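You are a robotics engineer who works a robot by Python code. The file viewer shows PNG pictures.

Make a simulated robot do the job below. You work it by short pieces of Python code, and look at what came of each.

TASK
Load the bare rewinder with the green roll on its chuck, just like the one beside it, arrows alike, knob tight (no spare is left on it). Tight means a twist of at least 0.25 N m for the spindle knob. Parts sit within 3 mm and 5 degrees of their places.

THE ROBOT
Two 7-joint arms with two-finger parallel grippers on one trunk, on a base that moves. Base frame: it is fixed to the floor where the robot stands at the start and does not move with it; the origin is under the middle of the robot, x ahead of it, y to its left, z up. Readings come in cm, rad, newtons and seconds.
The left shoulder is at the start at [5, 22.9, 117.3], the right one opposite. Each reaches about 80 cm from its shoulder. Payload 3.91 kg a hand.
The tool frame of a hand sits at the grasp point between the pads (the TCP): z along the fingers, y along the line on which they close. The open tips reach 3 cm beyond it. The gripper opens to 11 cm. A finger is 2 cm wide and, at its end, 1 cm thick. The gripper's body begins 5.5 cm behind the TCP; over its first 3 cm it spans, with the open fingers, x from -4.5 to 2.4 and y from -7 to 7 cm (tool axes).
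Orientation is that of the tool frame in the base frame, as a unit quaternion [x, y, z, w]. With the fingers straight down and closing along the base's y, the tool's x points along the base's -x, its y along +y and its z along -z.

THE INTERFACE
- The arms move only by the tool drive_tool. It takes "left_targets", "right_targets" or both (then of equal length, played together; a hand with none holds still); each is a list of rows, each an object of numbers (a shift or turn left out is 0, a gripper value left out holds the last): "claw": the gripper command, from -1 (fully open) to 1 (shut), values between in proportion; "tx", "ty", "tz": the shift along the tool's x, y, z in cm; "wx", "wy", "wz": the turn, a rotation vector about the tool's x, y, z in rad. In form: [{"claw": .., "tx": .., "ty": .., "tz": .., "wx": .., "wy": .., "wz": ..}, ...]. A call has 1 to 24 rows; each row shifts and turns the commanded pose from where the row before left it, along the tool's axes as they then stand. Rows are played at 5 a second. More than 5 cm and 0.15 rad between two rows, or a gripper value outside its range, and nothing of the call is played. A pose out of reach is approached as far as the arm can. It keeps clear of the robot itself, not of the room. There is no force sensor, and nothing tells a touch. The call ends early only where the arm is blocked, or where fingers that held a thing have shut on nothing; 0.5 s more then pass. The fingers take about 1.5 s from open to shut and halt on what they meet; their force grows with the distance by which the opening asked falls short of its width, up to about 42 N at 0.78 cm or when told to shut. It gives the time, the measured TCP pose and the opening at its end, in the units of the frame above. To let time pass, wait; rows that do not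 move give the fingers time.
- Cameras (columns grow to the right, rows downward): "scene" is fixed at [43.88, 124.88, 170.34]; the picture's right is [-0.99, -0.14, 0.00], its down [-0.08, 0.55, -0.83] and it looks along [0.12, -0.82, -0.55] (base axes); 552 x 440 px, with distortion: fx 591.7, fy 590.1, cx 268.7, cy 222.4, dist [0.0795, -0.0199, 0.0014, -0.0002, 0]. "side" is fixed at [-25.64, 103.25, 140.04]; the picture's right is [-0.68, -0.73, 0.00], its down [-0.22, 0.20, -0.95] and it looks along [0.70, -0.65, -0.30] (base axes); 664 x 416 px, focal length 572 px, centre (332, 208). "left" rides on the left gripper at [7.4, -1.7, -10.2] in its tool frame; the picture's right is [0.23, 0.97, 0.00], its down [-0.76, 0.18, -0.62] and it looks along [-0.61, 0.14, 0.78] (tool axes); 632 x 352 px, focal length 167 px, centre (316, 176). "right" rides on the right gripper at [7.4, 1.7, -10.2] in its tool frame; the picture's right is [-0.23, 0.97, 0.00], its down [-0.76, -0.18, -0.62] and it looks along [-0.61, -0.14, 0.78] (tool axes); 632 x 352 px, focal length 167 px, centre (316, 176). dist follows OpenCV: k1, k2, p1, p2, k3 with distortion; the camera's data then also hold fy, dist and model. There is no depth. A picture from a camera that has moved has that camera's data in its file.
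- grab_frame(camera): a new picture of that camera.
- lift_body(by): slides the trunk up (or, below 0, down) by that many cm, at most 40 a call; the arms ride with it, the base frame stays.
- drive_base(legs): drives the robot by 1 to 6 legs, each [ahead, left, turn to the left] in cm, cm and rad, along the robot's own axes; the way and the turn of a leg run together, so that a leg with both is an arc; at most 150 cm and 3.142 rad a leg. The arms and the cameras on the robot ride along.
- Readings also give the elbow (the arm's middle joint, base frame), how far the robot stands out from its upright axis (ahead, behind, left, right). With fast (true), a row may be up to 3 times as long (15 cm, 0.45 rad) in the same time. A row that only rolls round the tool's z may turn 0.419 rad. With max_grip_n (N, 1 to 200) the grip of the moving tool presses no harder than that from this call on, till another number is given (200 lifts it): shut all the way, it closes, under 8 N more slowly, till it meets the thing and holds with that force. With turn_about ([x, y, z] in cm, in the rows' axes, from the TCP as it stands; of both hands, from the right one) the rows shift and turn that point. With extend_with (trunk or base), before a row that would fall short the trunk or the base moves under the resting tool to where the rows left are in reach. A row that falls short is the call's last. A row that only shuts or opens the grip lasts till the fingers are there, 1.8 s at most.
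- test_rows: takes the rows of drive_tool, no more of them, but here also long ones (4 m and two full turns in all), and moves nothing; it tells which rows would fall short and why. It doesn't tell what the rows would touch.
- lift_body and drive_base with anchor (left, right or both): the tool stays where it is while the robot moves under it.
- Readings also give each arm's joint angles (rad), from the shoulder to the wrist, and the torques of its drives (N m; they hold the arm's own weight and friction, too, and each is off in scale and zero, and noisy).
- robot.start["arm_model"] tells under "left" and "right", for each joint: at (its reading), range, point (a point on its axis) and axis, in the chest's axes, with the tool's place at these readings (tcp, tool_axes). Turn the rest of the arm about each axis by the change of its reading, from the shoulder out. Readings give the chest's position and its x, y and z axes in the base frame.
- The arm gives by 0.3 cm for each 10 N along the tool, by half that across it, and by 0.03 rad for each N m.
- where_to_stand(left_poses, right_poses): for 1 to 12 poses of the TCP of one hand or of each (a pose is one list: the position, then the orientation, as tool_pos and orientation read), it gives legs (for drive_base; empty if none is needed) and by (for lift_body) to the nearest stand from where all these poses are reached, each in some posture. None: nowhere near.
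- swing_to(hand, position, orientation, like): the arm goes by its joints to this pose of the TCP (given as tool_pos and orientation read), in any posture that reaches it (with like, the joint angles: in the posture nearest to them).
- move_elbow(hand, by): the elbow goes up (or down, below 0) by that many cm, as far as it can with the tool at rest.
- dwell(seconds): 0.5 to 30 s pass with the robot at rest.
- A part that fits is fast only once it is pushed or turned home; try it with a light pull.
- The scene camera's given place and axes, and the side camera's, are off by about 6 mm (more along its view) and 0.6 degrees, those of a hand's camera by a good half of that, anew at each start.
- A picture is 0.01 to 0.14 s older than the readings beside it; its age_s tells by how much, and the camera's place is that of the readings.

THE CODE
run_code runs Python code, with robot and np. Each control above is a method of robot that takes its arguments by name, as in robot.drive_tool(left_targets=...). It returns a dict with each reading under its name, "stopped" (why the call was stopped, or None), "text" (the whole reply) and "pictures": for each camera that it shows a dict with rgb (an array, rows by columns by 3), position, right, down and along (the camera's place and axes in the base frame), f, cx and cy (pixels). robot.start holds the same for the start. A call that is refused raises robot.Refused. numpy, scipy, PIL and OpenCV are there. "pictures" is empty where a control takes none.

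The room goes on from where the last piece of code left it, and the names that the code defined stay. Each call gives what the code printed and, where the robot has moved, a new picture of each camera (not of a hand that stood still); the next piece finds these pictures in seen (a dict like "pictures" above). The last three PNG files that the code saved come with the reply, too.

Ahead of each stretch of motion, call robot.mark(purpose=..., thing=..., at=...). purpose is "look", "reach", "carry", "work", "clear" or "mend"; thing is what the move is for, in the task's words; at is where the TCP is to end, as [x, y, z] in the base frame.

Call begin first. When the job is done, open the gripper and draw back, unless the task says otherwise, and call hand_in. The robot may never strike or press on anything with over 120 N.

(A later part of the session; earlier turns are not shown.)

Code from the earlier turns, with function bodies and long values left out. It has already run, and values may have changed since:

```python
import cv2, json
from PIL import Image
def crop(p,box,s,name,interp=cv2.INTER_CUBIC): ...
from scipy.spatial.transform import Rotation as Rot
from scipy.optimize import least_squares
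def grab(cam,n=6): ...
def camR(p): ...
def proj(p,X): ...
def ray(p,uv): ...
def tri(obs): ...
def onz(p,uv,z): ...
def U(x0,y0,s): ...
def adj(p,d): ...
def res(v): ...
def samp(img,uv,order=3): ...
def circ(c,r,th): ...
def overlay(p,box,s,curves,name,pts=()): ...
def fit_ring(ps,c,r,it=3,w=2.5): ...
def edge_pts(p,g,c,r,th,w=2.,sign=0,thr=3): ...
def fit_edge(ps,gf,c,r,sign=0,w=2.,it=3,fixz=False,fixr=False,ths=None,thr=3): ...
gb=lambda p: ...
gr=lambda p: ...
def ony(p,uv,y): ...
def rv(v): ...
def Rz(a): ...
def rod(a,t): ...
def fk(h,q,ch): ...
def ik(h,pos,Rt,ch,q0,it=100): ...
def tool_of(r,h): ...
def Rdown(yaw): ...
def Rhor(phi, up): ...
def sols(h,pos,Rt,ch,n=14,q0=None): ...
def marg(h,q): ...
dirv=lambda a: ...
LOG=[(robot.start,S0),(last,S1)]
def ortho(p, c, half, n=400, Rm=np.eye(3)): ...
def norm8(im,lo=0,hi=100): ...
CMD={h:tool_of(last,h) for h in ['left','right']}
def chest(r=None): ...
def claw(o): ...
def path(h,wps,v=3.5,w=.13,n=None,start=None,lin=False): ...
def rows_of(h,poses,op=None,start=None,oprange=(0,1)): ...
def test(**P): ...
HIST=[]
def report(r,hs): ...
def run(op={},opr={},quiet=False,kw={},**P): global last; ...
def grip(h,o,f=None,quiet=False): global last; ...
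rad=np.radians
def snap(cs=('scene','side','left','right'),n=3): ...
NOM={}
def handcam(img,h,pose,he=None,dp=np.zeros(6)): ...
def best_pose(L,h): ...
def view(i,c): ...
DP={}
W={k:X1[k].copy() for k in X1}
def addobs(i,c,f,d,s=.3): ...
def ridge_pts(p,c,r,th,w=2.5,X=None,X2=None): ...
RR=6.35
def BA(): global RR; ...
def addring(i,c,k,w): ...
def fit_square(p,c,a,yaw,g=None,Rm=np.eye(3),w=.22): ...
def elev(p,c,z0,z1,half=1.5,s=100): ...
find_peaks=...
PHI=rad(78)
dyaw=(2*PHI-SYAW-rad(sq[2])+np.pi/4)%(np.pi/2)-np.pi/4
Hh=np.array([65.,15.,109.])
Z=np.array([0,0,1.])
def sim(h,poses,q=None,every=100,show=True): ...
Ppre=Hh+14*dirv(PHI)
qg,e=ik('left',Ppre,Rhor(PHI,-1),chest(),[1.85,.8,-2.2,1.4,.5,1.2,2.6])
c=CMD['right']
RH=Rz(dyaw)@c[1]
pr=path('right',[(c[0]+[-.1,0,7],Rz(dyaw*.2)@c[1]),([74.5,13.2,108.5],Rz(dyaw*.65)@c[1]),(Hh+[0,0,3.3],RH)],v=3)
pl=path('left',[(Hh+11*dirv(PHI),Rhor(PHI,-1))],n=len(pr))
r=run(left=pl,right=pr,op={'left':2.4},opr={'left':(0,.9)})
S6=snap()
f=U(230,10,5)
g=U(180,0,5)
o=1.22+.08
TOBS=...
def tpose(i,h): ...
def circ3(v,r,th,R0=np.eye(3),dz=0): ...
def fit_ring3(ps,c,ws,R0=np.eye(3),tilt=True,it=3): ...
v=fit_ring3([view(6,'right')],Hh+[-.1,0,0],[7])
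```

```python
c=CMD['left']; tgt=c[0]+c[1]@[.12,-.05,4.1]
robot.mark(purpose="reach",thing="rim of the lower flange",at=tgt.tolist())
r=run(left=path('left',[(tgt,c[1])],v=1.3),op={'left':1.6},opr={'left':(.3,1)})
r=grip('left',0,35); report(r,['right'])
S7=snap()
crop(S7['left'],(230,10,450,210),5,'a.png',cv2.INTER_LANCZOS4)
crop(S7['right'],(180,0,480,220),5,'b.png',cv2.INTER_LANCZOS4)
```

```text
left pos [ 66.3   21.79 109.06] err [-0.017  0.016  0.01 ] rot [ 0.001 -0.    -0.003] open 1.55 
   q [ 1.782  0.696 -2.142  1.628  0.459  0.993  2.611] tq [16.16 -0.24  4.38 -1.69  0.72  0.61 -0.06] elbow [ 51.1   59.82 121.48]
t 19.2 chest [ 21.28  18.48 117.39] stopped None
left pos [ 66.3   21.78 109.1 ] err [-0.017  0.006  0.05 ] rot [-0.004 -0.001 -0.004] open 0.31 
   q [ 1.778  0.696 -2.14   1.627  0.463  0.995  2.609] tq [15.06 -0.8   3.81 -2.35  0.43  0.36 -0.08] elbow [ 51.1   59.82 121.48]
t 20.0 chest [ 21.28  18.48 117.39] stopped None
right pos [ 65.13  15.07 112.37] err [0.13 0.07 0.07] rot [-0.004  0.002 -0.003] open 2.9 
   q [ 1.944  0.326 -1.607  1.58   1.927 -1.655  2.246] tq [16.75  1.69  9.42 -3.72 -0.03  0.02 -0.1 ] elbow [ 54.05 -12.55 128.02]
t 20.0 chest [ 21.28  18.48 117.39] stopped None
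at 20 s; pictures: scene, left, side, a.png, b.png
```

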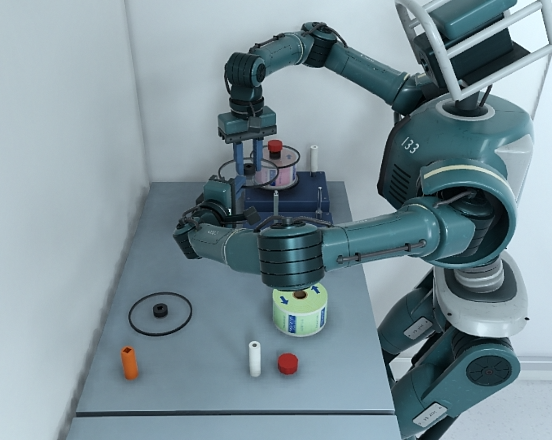

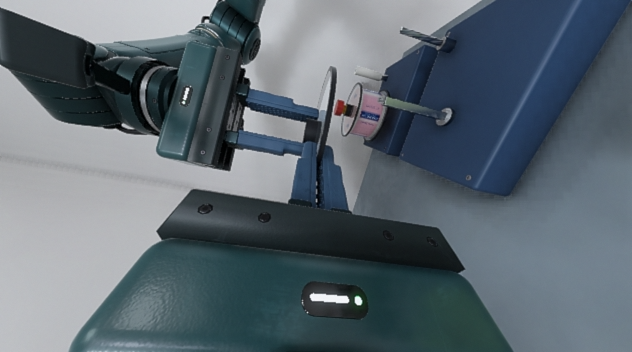

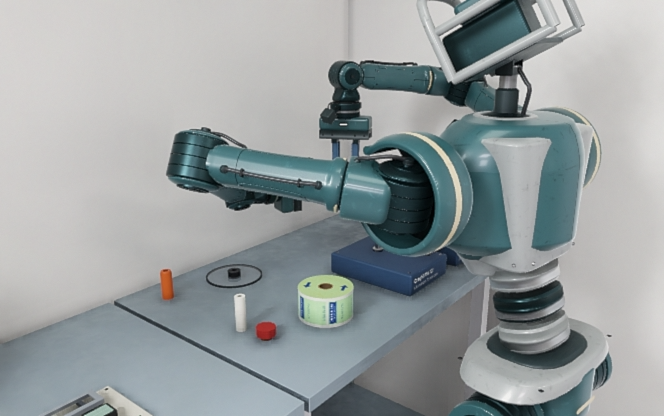

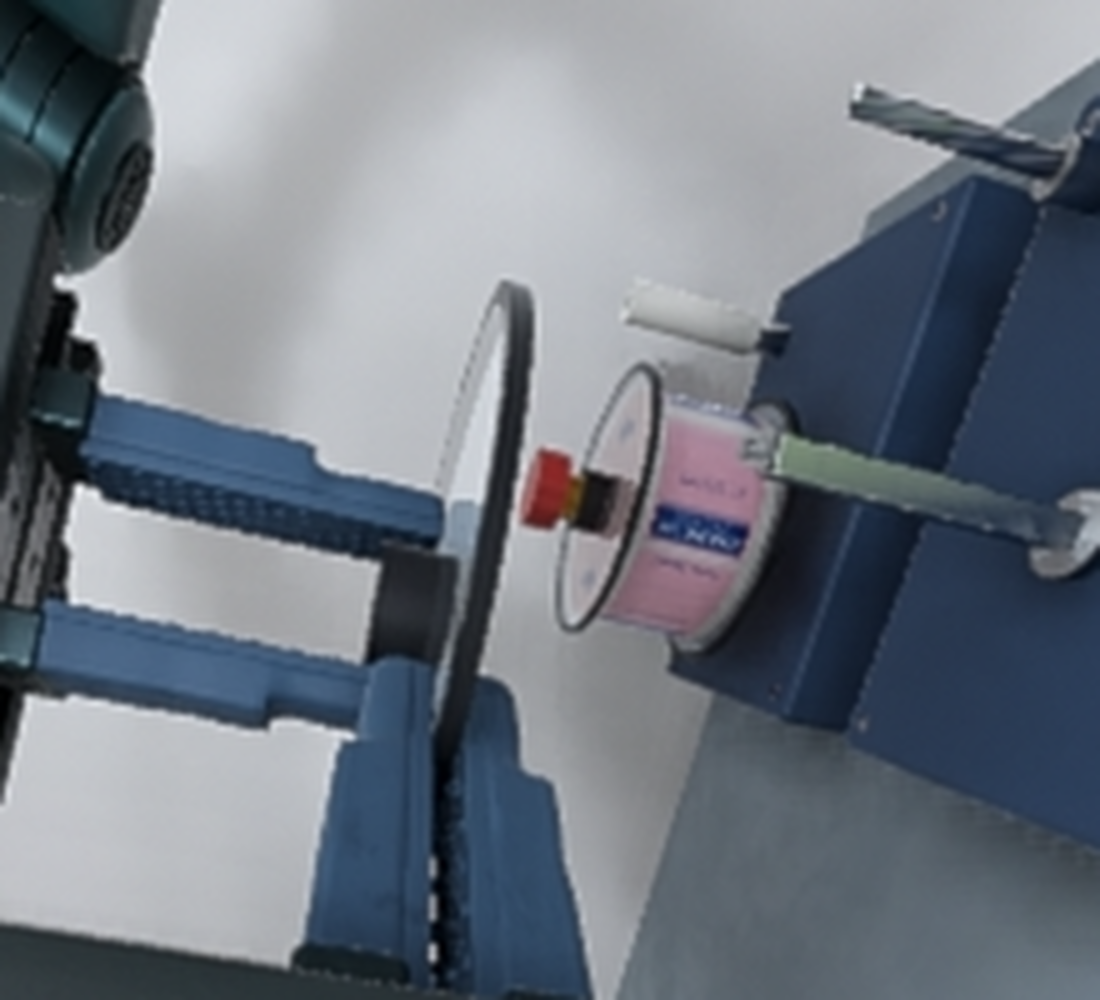

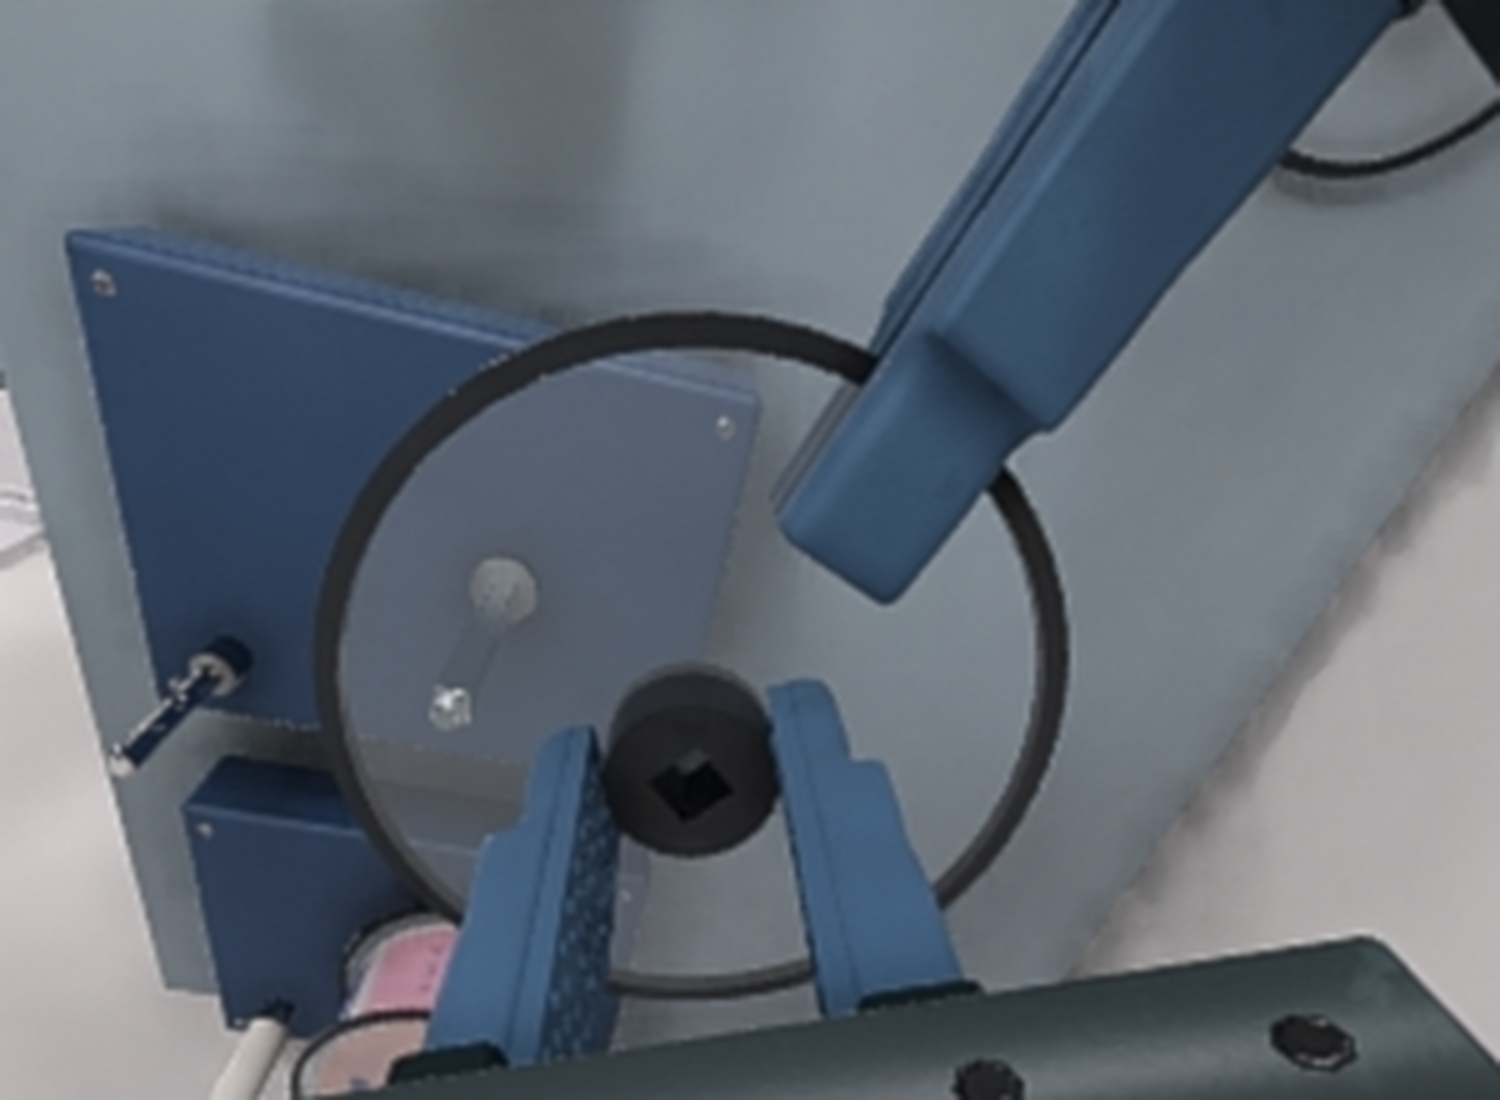

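```python
SP=np.array([59.70,9.53,0])
cr=CMD['right']; cl=CMD['left']; PARK=(np.array([81,6,101.]),Rdown(rad(-82)))
pr=path('right',[(cr[0]+[.3,-.2,2.8],cr[1]),([74,10,114.5],Rdown(rad(-70))),PARK],v=3.3)
E=SP+7*dirv(PHI)+103.7*Z
k=np.array([.5,1,1,1,1,1,1,1,1,.6]); ang=np.cumsum(k)/k.sum()*(np.pi-.2)
pl=[cl]*6+[(cl[0],cl[1]@Rz(a)) for a in ang]
pl+=path('left',[(cl[0]*.35+E*.65+[0,0,1.8],Rhor(PHI,1)),(E,Rhor(PHI,1))],start=pl[-1],v=2.2)
print(len(pr),len(pl)); sim('right',pr); sim('left',pl)
pr=pr+[pr[-1]]*(len(pl)-len(pr))
test(left=pl,right=pr)
pc=handcam(S7['right'],'right',PARK); print({k:np.round(proj(pc,W[k])) for k in ['sp_top','collar','s1','s2','s4','pin_top']},proj(pc,SP+108*Z))
```

```text
10 22
9 [ 81.   6. 101.] [ 1.71  0.27 -1.76  0.96  1.77 -1.52  2.1 ] elb [ 56.3 -11.  121.1] wr [ 81.   6. 120.]
  margins [0.99 0.67 0.8  0.93 0.91 0.28 0.77] bad 0
21 [ 61.2  16.4 103.7] [ 1.13  0.72 -1.44  1.78 -0.26  0.72 -0.13] elb [ 48.9  60.1 107.1] wr [ 65.1  35.  103.7]
  margins [1.19 1.1  0.42 0.73 2.4  1.02 0.39] bad 0
every row is in reach
{'sp_top': array([ -2., 157.]), 'collar': array([128., 110.]), 's1': array([-31.,  72.]), 's2': array([124.,   9.]), 's4': array([219., 147.]), 'pin_top': array([ 24., 207.])} [-269.864  252.605]
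at 20 s; pictures: scene, side
```

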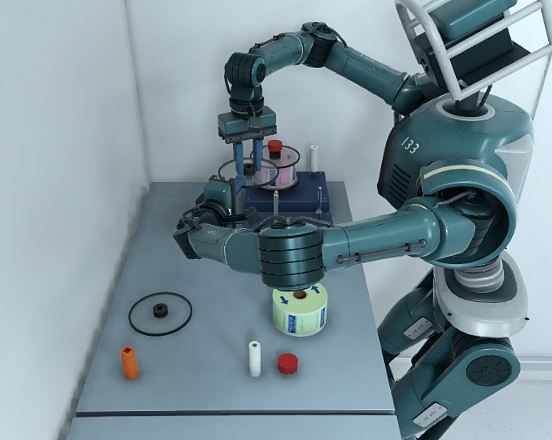

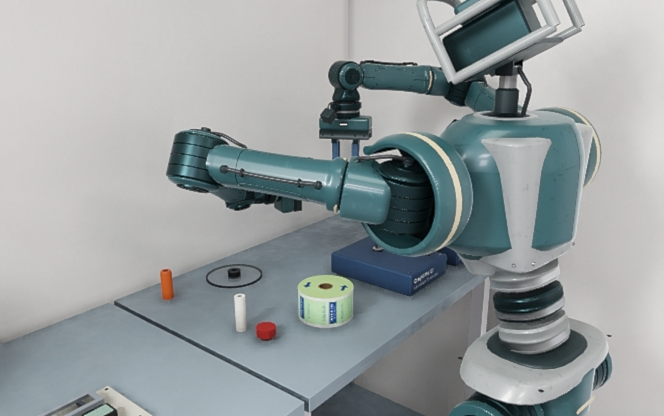

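```python
for tl,zz,yw in [(15,122,-82),(20,121,-82),(20,121,-76)]:
    R_=Rdown(rad(yw))@rv([rad(tl),0,0]); PARK=(np.array([81.5,6,zz])+19*R_[:,2],R_)
    pc=handcam(S7['right'],'right',PARK); print(PARK[0],pc['position'],{k:np.round(proj(pc,W[k])) for k in ['sp_top','collar','s1','s2','s4','pin_top']},proj(pc,SP+106*Z))
pr=path('right',[(cr[0]+[.3,-.2,2.8],cr[1]),([72,10,114.3],Rdown(rad(-66))@rv([rad(4),0,0])),PARK],v=3.3)
print(np.round([p for p,R in pr],1)); sim('right',pr)
pr=pr+[pr[-1]]*(len(pl)-len(pr)); test(left=pl,right=pr)
```

```text
[ 76.63    5.316 103.647] [ 79.621  13.217 112.95 ] {'sp_top': array([146., 106.]), 'collar': array([217.,  81.]), 's1': array([123.,  45.]), 's2': array([231., -11.]), 's4': array([280., 120.]), 'pin_top': array([146., 149.])} [ 85.539 127.31 ]
[ 75.065   5.096 103.146] [ 78.843  13.108 112.059] {'sp_top': array([165., 100.]), 'collar': array([235.,  75.]), 's1': array([148.,  39.]), 's2': array([253., -21.]), 's4': array([297., 118.]), 'pin_top': array([166., 142.])} [107.313 120.666]
[ 75.195   4.428 103.146] [ 78.114  12.791 112.059] {'sp_top': array([150.,  72.]), 'collar': array([231.,  54.]), 's1': array([131.,   0.]), 's2': array([258., -53.]), 's4': array([294., 107.]), 'pin_top': array([148., 120.])} [79.36  87.449]
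[[ 65.1  14.9 114.2]
 [ 65.8  14.5 115.1]
 [ 68.7  12.6 114.8]
 [ 71.6  10.4 114.4]
 [ 72.9   8.8 113.5]
 [ 74.    7.3 111.3]
 [ 74.8   6.  108.2]
 [ 75.1   4.9 105. ]
 [ 75.2   4.4 103.1]]
8 [ 75.2   4.4 103.1] [ 1.73  0.25 -1.77  0.92  1.93 -1.85  1.99] elb [ 56.3 -10.4 121.7] wr [ 81.5   6.  121. ]
  margins [0.99 0.65 0.79 0.88 0.9  0.15 0.77] bad 0
every row is in reach
at 20 s; pictures: scene, side
```

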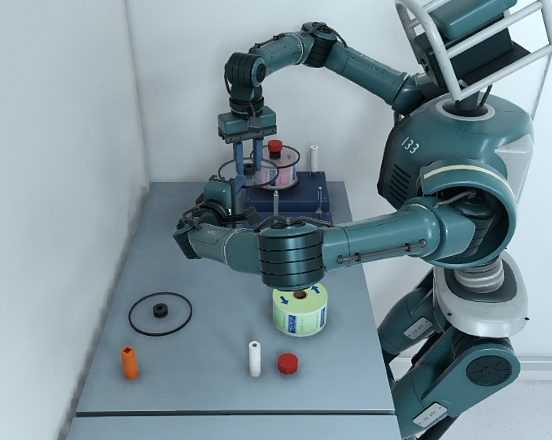

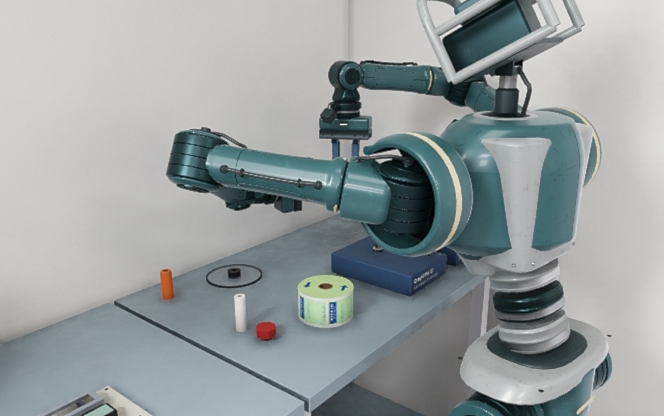

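```python
R_=Rdown(rad(-85))@rv([rad(13),0,0]); PARK=(np.array([81.5,6,121.])+19*R_[:,2],R_)
pr=path('right',[(cr[0]+[.3,-.2,2.8],cr[1]),([73.5,9.5,114.3],Rdown(rad(-72))@rv([rad(4),0,0])),PARK],v=3.3)
robot.mark(purpose="clear",thing="hub of the lower flange",at=PARK[0].tolist())
r=grip('right',4.6); S8=snap()
pl=[cl]*(len(pr))+pl[6:]
r=run(right=pr)
robot.mark(purpose="carry",thing="lower flange, hub down, onto the spindle",at=(SP+7*dirv(PHI)+93.6*Z).tolist())
S9=snap(('left','scene'))
r=run(left=pl[len(pr):])
S10=snap()
crop(S10['left'],(150,10,400,210),5,'a.png',cv2.INTER_LANCZOS4)
crop(S10['right'],(20,0,320,220),5,'b.png',cv2.INTER_LANCZOS4)
crop(S10['scene'],(230,150,330,250),9,'c.png',cv2.INTER_LANCZOS4)
```

```text
right pos [ 65.09  15.12 112.49] err [0.09 0.12 0.19] rot [-0.001  0.003 -0.003] open 4.6 
   q [ 1.946  0.326 -1.606  1.58   1.927 -1.656  2.246] tq [15.85  0.59  8.37 -3.66 -0.03 -0.08 -0.08] elbow [ 53.95 -12.28 128.27]
t 20.8 chest [ 21.28  18.48 117.39] stopped None
right pos [ 77.28   5.63 102.53] err [0.038 0.003 0.043] rot [-0.     0.002 -0.003] open 4.6 
   q [ 1.721  0.244 -1.77   0.902  1.906 -1.731  2.124] tq [19.92  0.03  7.05 -2.78  0.05 -0.16 -0.12] elbow [ 56.36 -10.31 121.46]
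t 23.1 chest [ 21.28  18.47 117.37] stopped None
left pos [ 61.12  16.42 103.66] err [-0.035  0.043 -0.04 ] rot [ 0.004 -0.003  0.003] open 0.29 
   q [ 1.14   0.721 -1.45   1.782 -0.248  0.716 -0.141] tq [15.47  0.3   4.55  1.41  0.69  0.35 -0.02] elbow [ 48.87  60.11 107.34]
t 26.7 chest [ 21.14  18.57 117.22] stopped None
at 27 s; pictures: scene, right, left, side, a.png, b.png, c.png
```

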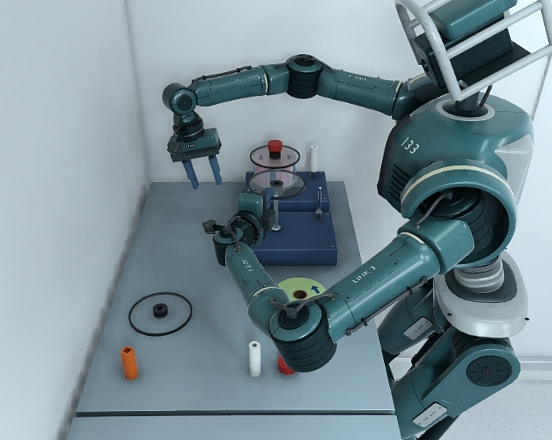

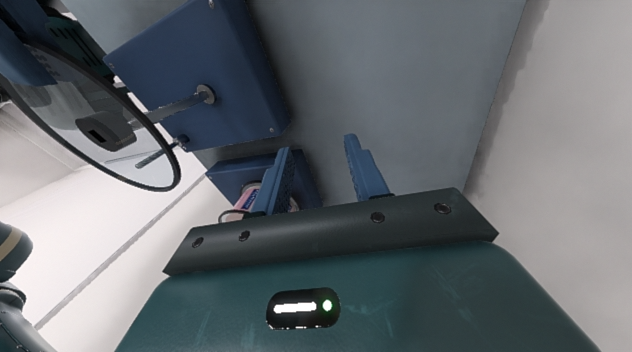

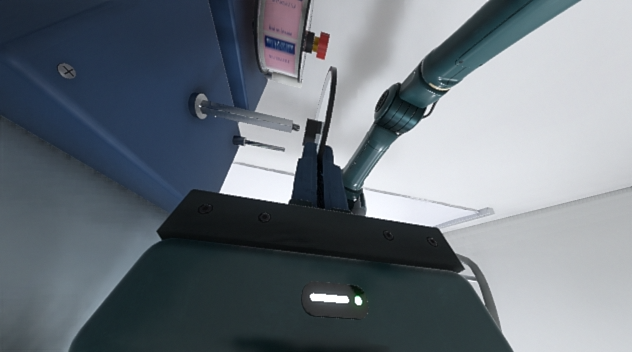

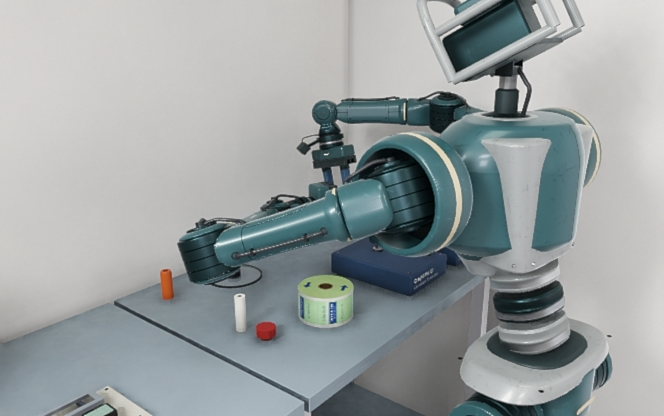

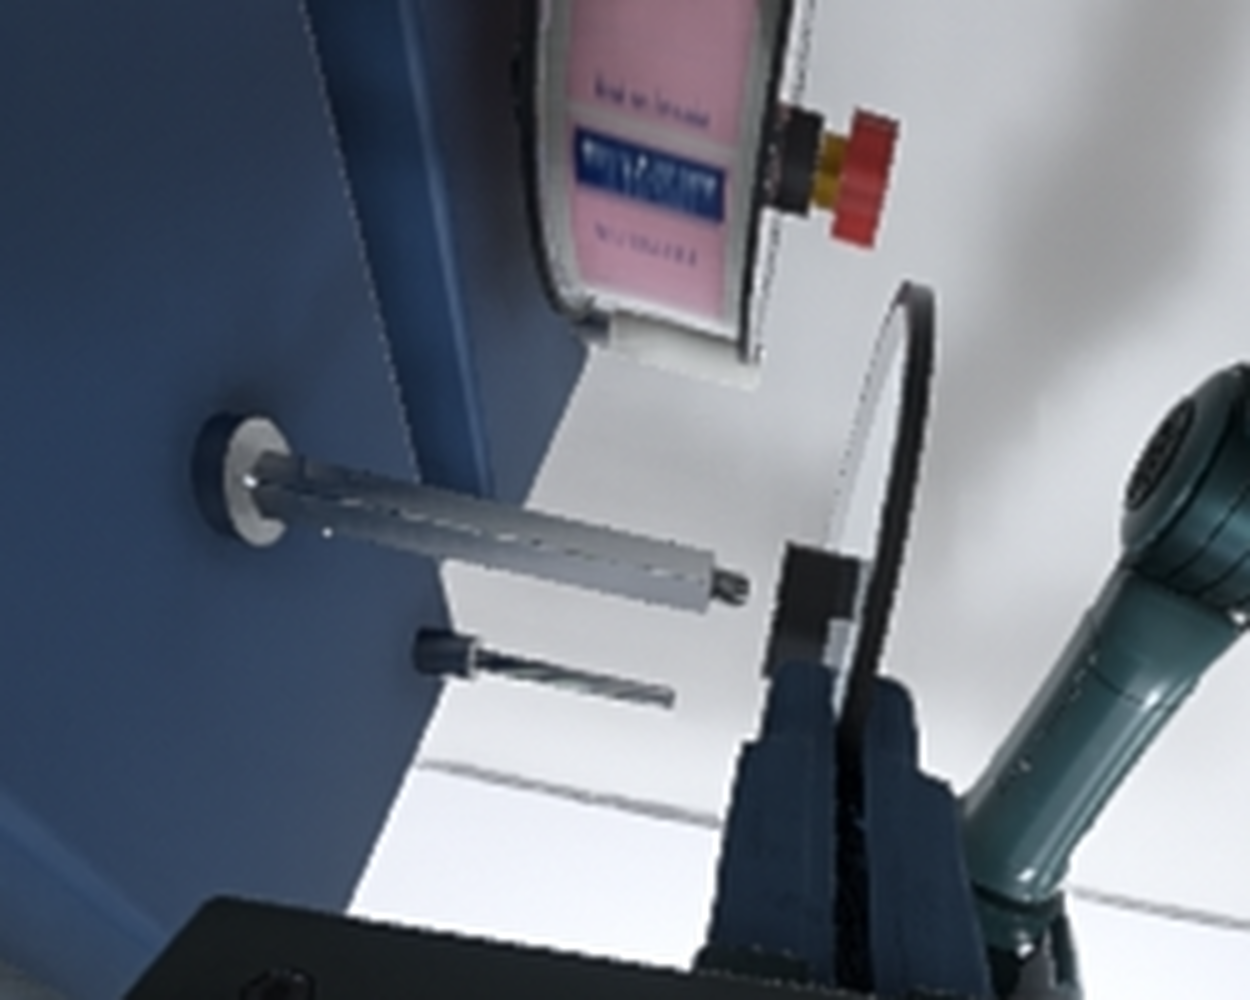

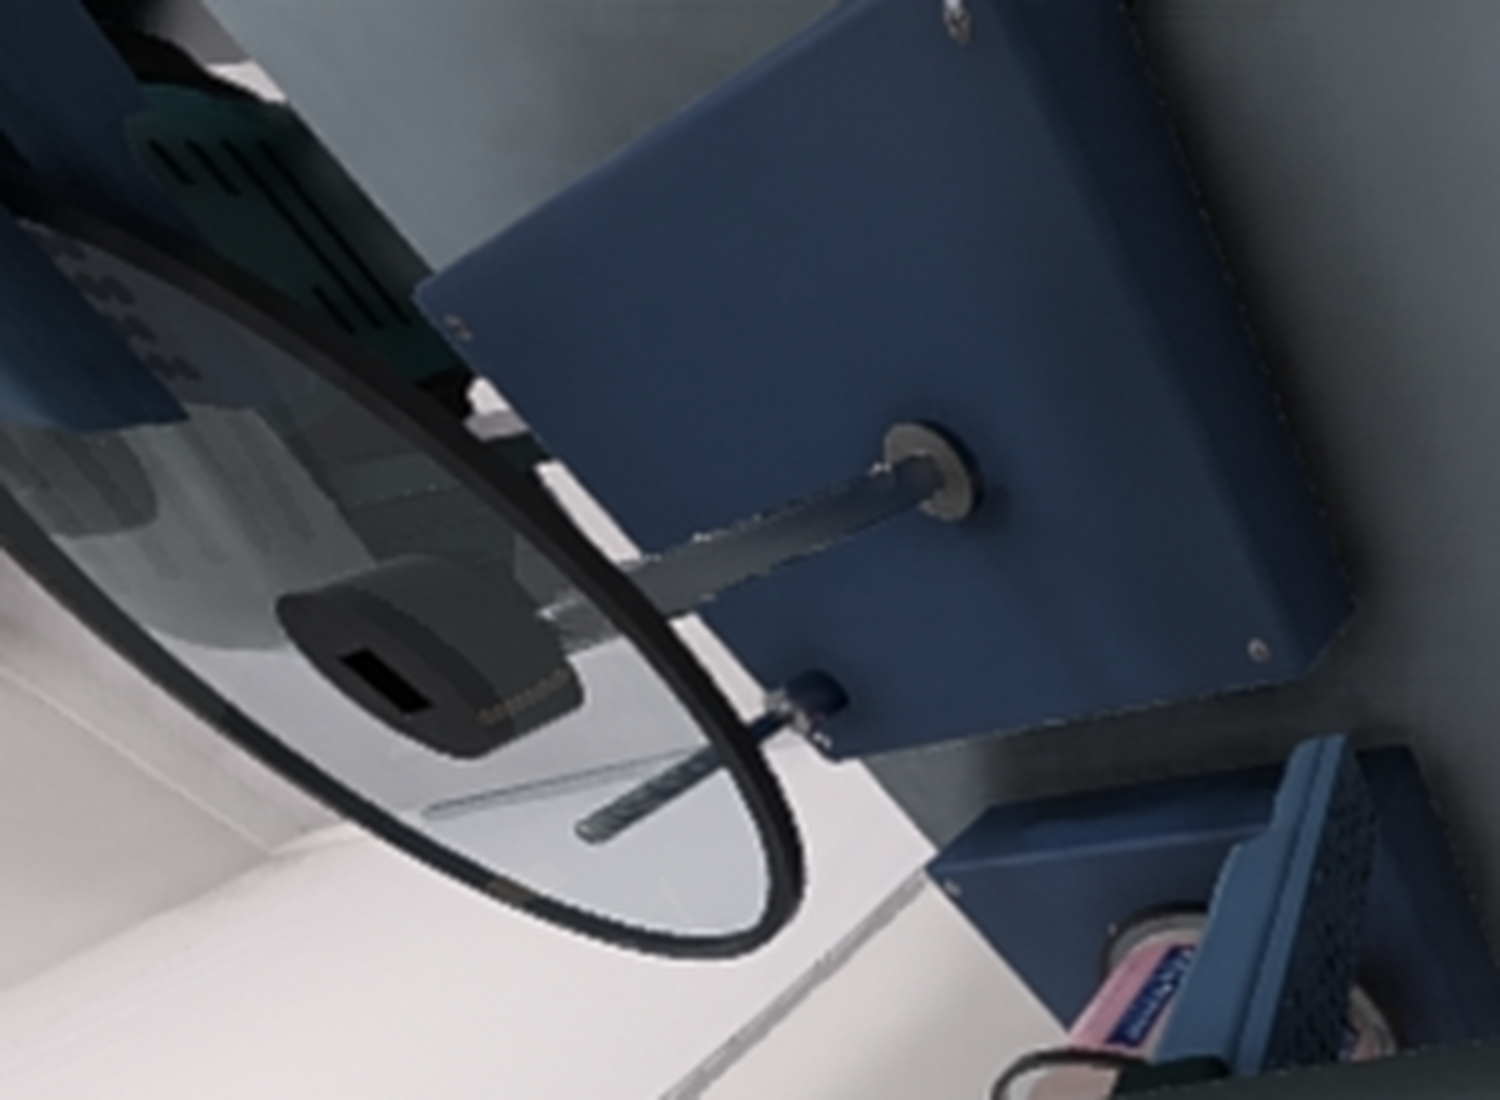

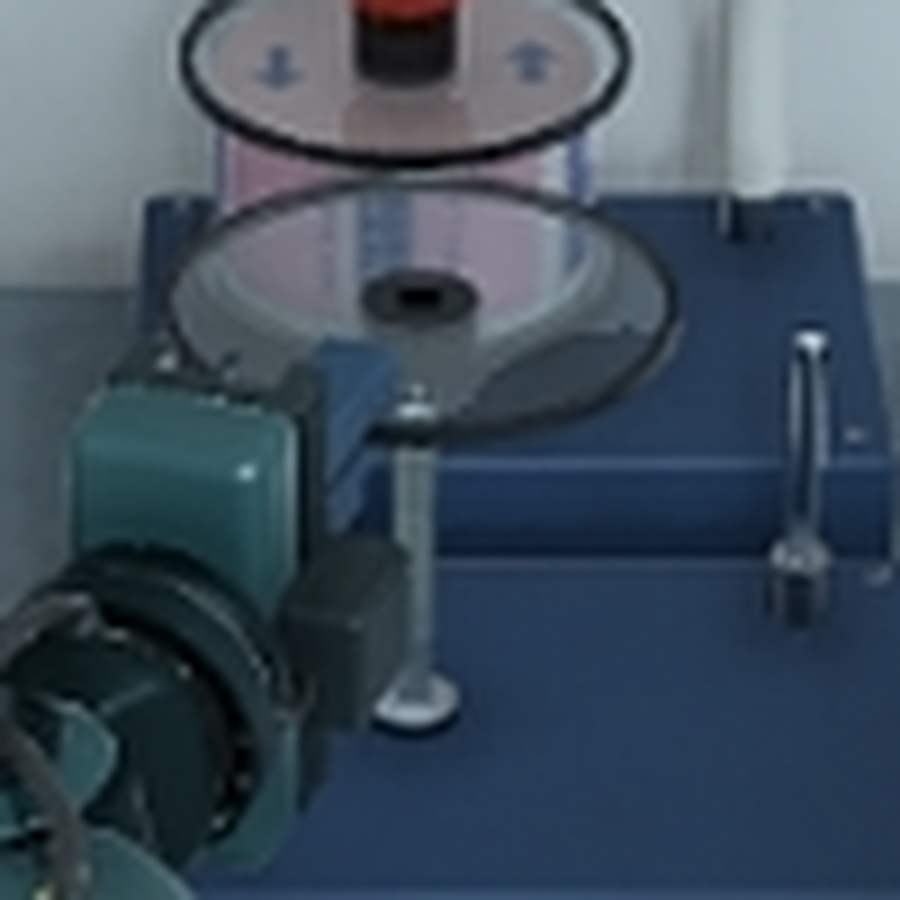

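```python
f=U(150,10,5); g=U(20,0,5)
addobs(10,'left',f,dict(collar=(260,483),pincol=(475,657),pin_top=(672,697)))
addobs(10,'left',U(0,0,1),dict(s2=(67.5,71.5)),1.)
addobs(10,'right',g,dict(s2=(956,19),s1=(460,330),collar=(929,472),s4=(1259,650),pincol=(786,709),pin_top=(592,831),m1=(952,888)))
BA()
r=robot.move_elbow(hand='left',by=13); last=r; report(r,['left'])
sim('left',path('left',[(CMD['left'][0]-10.3*Z,CMD['left'][1])]))
S11=snap()
def elevs(vs,c,z0,z1,half=2.2,name='a.png',s=100,gam=.6):
    ims=[]
    for p in vs:
        im,az,a,z=elev(p,np.array(c),z0,z1,half,s); im=norm8(np.clip(im,0,None)**gam).copy(); print('az',round(az,1),end=' ')
        im[::6,im.shape[1]//2]=(255,255,0)
        for zz in range(int(np.ceil(z0)),int(z1)+1):
            k=min(int((z1-zz)*s),im.shape[0]-1); im[k,:14]=(255,0,0); cv2.putText(im,str(zz),(0,k-2),0,.4,(255,0,0))
        ims.append(im)
    print(); Image.fromarray(np.hstack(ims)).save(name)
def edges(p,c,z0,z1,half=2.2,thr=.2,ch=None):
    im,az,a,z=elev(p,np.array(c),z0,z1,half,200); pr_=im.mean(0); pr_=pr_.mean(1) if ch is None else pr_@np.array(ch); d=np.gradient(pr_)
    k,_=find_peaks(np.abs(d),height=thr*np.abs(d).max()); return [(round(float(a[i]),3),round(float(d[i]*20))) for i in k]
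elevs([view(-1,c) for c in ['left','right','scene']],SP,96,106)
```

```text
0 right sp_top [0.031 1.238]
0 side s2 [-0.605 -0.184]
10 right pincol [0.193 0.852]
6 right left [1, 1.3, 3] [1.457 0.913]
6 right left [1, -1.3, 3] [-1.134 -0.773]
cost 83.69683777954947 1108 {'scene': array([ 0.529, -0.274, -0.172,  0.001, -0.003, -0.001]), 'side': array([-0.043, -0.288,  0.055,  0.   , -0.009,  0.001])} {'left': array([ 0.381, -0.147, -0.173,  0.003, -0.004, -0.001]), 'right': array([ 0.012, -0.172,  0.152, -0.001, -0.002,  0.   ])} RR 6.300651809246723
left pos [ 61.14  16.43 103.61] err [-0.015  0.053 -0.09 ] rot [ 0.004 -0.002  0.001] open 0.29 
   q [ 1.724  0.588 -2.227  1.78   0.661  0.826 -0.841] tq [15.61  0.08  4.59 -1.08  0.5   1.1  -0.02] elbow [ 53.09  57.06 120.14]
t 28.4 chest [ 21.15  18.6  117.21] stopped None
3 [61.2 16.4 93.4] [ 1.48  0.5  -2.25  1.57  0.62  0.92 -0.98] elb [ 54.2  54.7 113.3] wr [65.1 35.  93.4]
  margins [1.28 0.9  0.32 0.76 2.21 1.09 2.02] bad 0
az 54.3 az 10.3 az 97.6
at 28 s; pictures: scene, side, a.png
```

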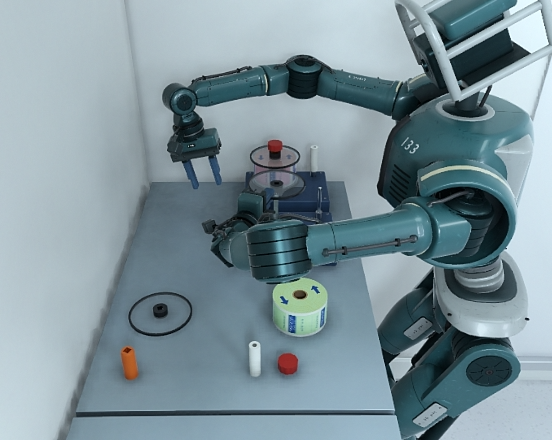

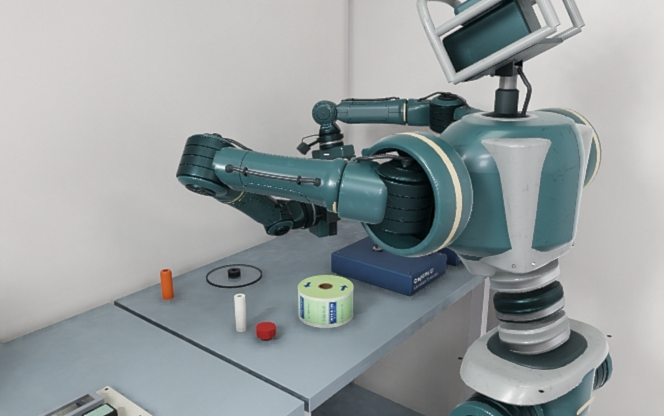

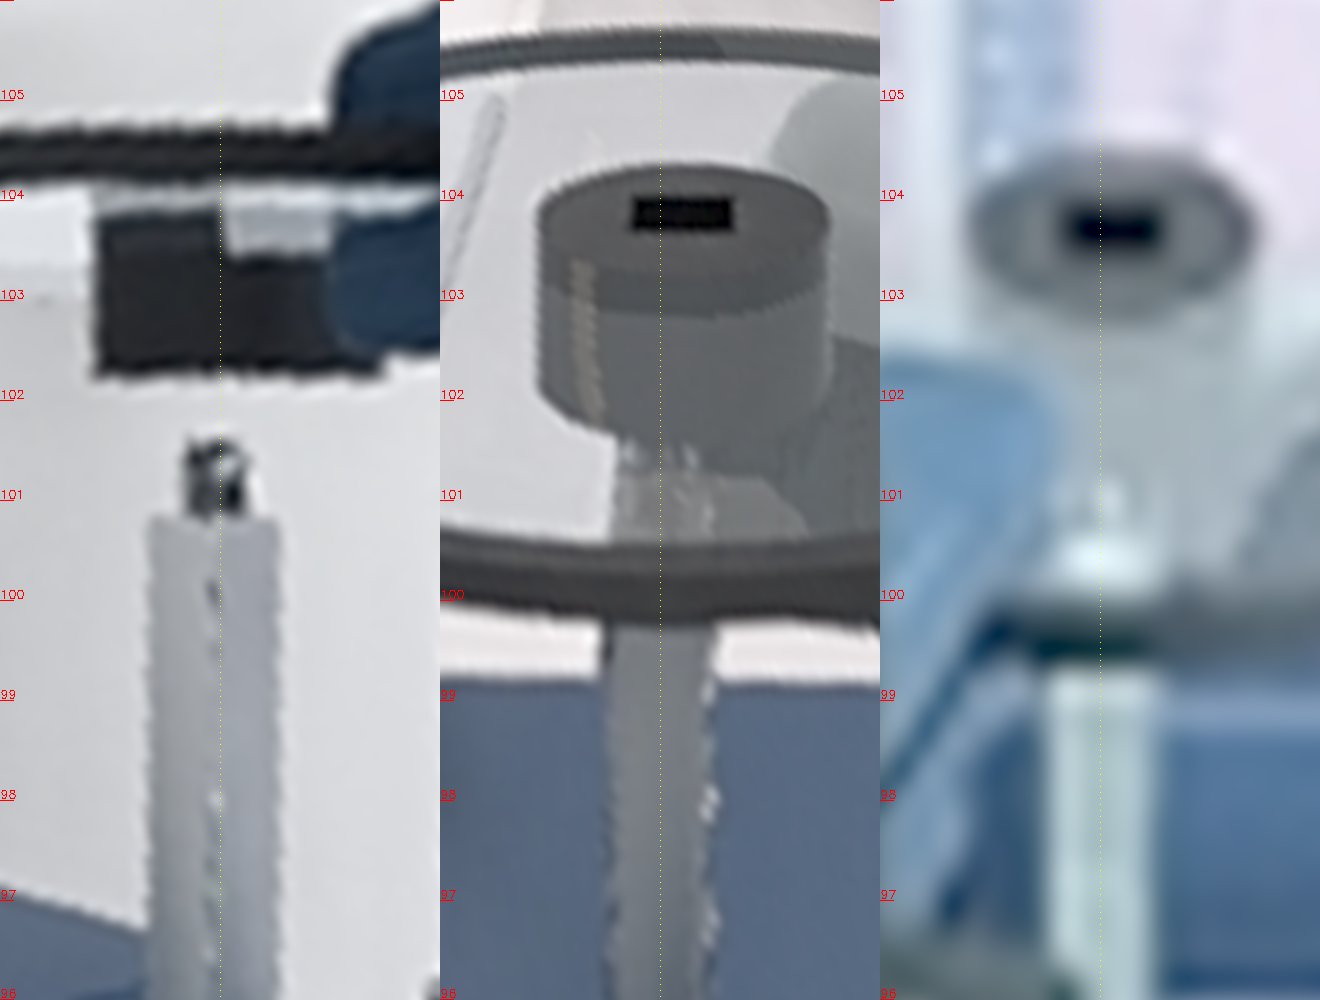

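```python
V={c:view(-1,c) for c in ['left','right','scene']}
print(fit_square(V['right'],SP+[-.15,.2,103.88],1.04,rad(8.3)))
print(fit_ring3([V['right'],V['scene']],SP+[-.15,.2,103.72],[9,2.5]))
print(edges(V['left'],SP,99,100.6),edges(V['left'],SP,102.3,102.4),edges(V['left'],SP,102.4,103.6))
print(edges(V['right'],SP,99.3,99.6),edges(V['right'],SP,103.75,103.95))
elevs([V['left']],SP,101,106,8,s=90)
for i in (7,8,9,10,11):
    g_=gr(LOG[i][1]['left']); vv=np.arange(74,130,8.); uu=np.arange(320,342,.05)
    print(i,[round(float(uu[np.convolve(samp(g_,np.c_[uu,np.full_like(uu,v)]),np.ones(80),'same')[40:-40].argmin()+40]),2) for v in vv])
```

```text
(array([ 59.709,   9.761, 103.88 ]), np.float64(1.007), np.float64(9.07), np.float64(0.0166))
(array([ 59.557,   9.757, 103.615,   0.   ,   0.   ]), 0.287, [84, 53])
[(-0.728, -52), (-0.108, -13), (0.607, 54)] [(-1.268, -97), (1.667, 100), (1.842, -27)] [(-1.283, -104)]
[(-0.623, -142), (-0.458, 44), (0.582, 84)] [(-2.168, -27), (-1.973, -31), (-1.848, 40), (-1.233, -123), (-0.293, -45), (0.742, 56), (1.692, 67)]
az 54.3 
7 [334.3, 333.9, 332.9, 331.9, 330.5, 329.1, 327.65]
8 [334.45, 334.15, 333.25, 332.0, 330.55, 329.15, 327.75]
9 [334.4, 333.95, 333.15, 332.0, 330.55, 329.15, 327.75]
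10 [334.35, 334.0, 333.15, 332.05, 330.65, 329.05, 327.8]
11 [334.3, 333.9, 333.0, 332.05, 330.65, 329.05, 327.8]
at 28 s; pictures: a.png
```

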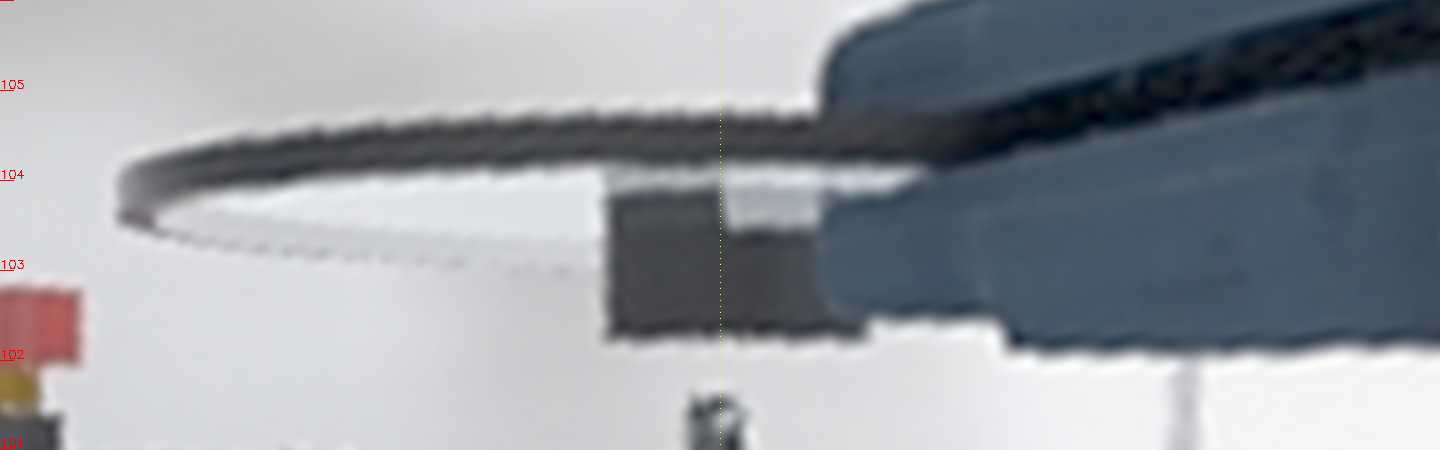

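```python
def shift(h,*ds,R=None,**k):
    c=CMD[h]; return run(**{h:[(c[0]+np.array(d,float),c[1] if R is None else R) for d in ds]},**k)
r=shift('left',[.15,-.21,-.25],[.16,-.22,-.7],[.16,-.22,-1.1])
S=snap(('left','right','scene')); V={c:view(-1,c) for c in S}
elevs(V.values(),SP,98,105)
print(edges(V['left'],SP,99,100.6),edges(V['left'],SP,101.2,101.3),edges(V['left'],SP,101.3,102.3))
print(edges(V['right'],SP,99.5,99.9),edges(V['right'],SP,102.65,102.85))
```

```text
left pos [ 61.31  16.26 102.67] err [-0.005  0.103  0.07 ] rot [ 0.003 -0.002  0.001] open 0.29 
   q [ 1.693  0.576 -2.22   1.756  0.654  0.827 -0.852] tq [15.68 -0.31  4.33 -1.15  0.5   1.3  -0.09] elbow [ 53.15  56.78 119.42]
t 29.3 chest [ 21.15  18.57 117.21] stopped None
az 53.5 az 10.3 az 97.6 
[(-0.748, -47), (0.577, 51)] [(-1.578, -75), (-0.433, -22), (0.277, 20), (0.447, -18), (1.387, 85)] [(-1.573, -91)]
[(-0.648, -99), (0.577, 71), (2.137, -20)] [(-1.538, -122), (-0.583, -38), (0.452, 41), (1.427, 27)]
at 29 s; pictures: scene, left, side, a.png
```

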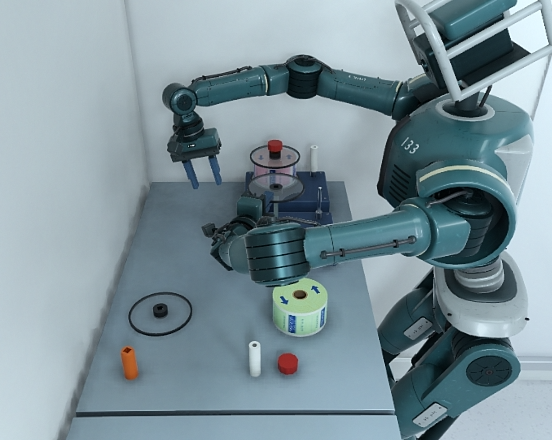

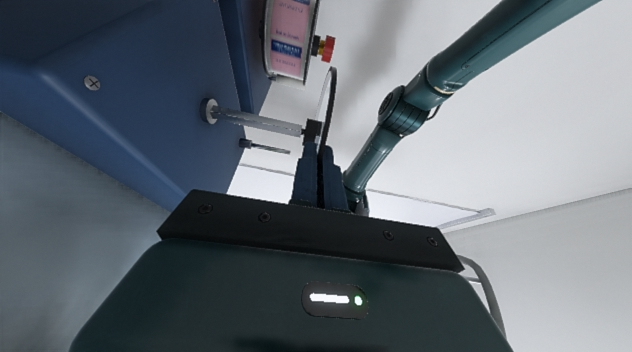

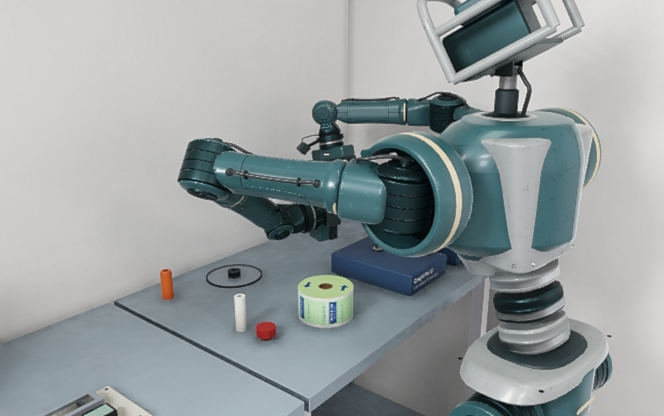

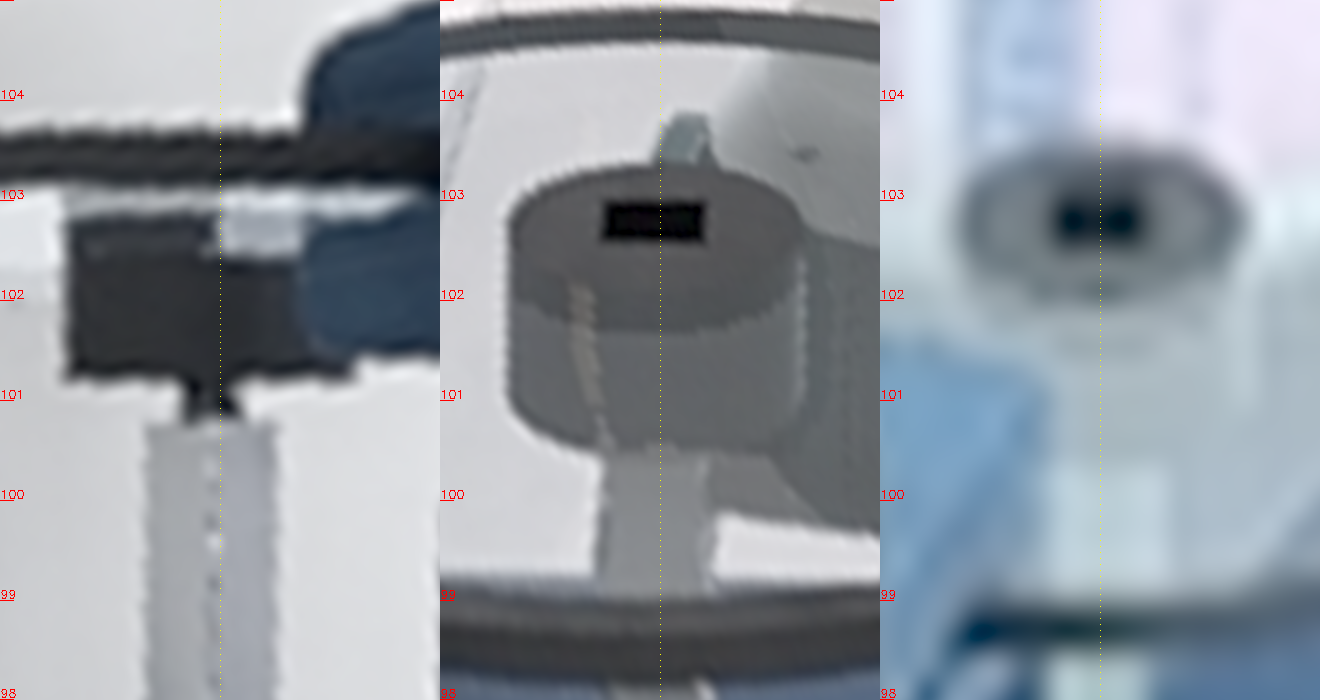

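```python
c=CMD['left']; Rc=Rz(rad(-.8)); ctr=c[0]+c[1]@[0,0,6.83]; p1=ctr+Rc@(c[0]-ctr)+[.005,.02,0]
r=run(left=[(p1-dz*Z,Rc@c[1]) for dz in (.15,.35,.55,.75,.9)])
S=snap(('left','right','scene')); V={c:view(-1,c) for c in S}
elevs(V.values(),SP,97,105)
```

```text
left pos [ 61.34  16.15 101.93] err [-0.074 -0.007  0.23 ] rot [ 0.007  0.001 -0.002] open 0.29 
   q [ 1.653  0.571 -2.196  1.719  0.599  0.848 -0.82 ] tq [17.17 -0.21  4.09 -1.57  0.61  0.84 -0.04] elbow [ 53.23  56.8  118.32]
t 30.5 chest [ 21.09  18.53 117.49] stopped None
az 52.4 az 10.3 az 97.6
at 31 s; pictures: scene, left, side, a.png
```

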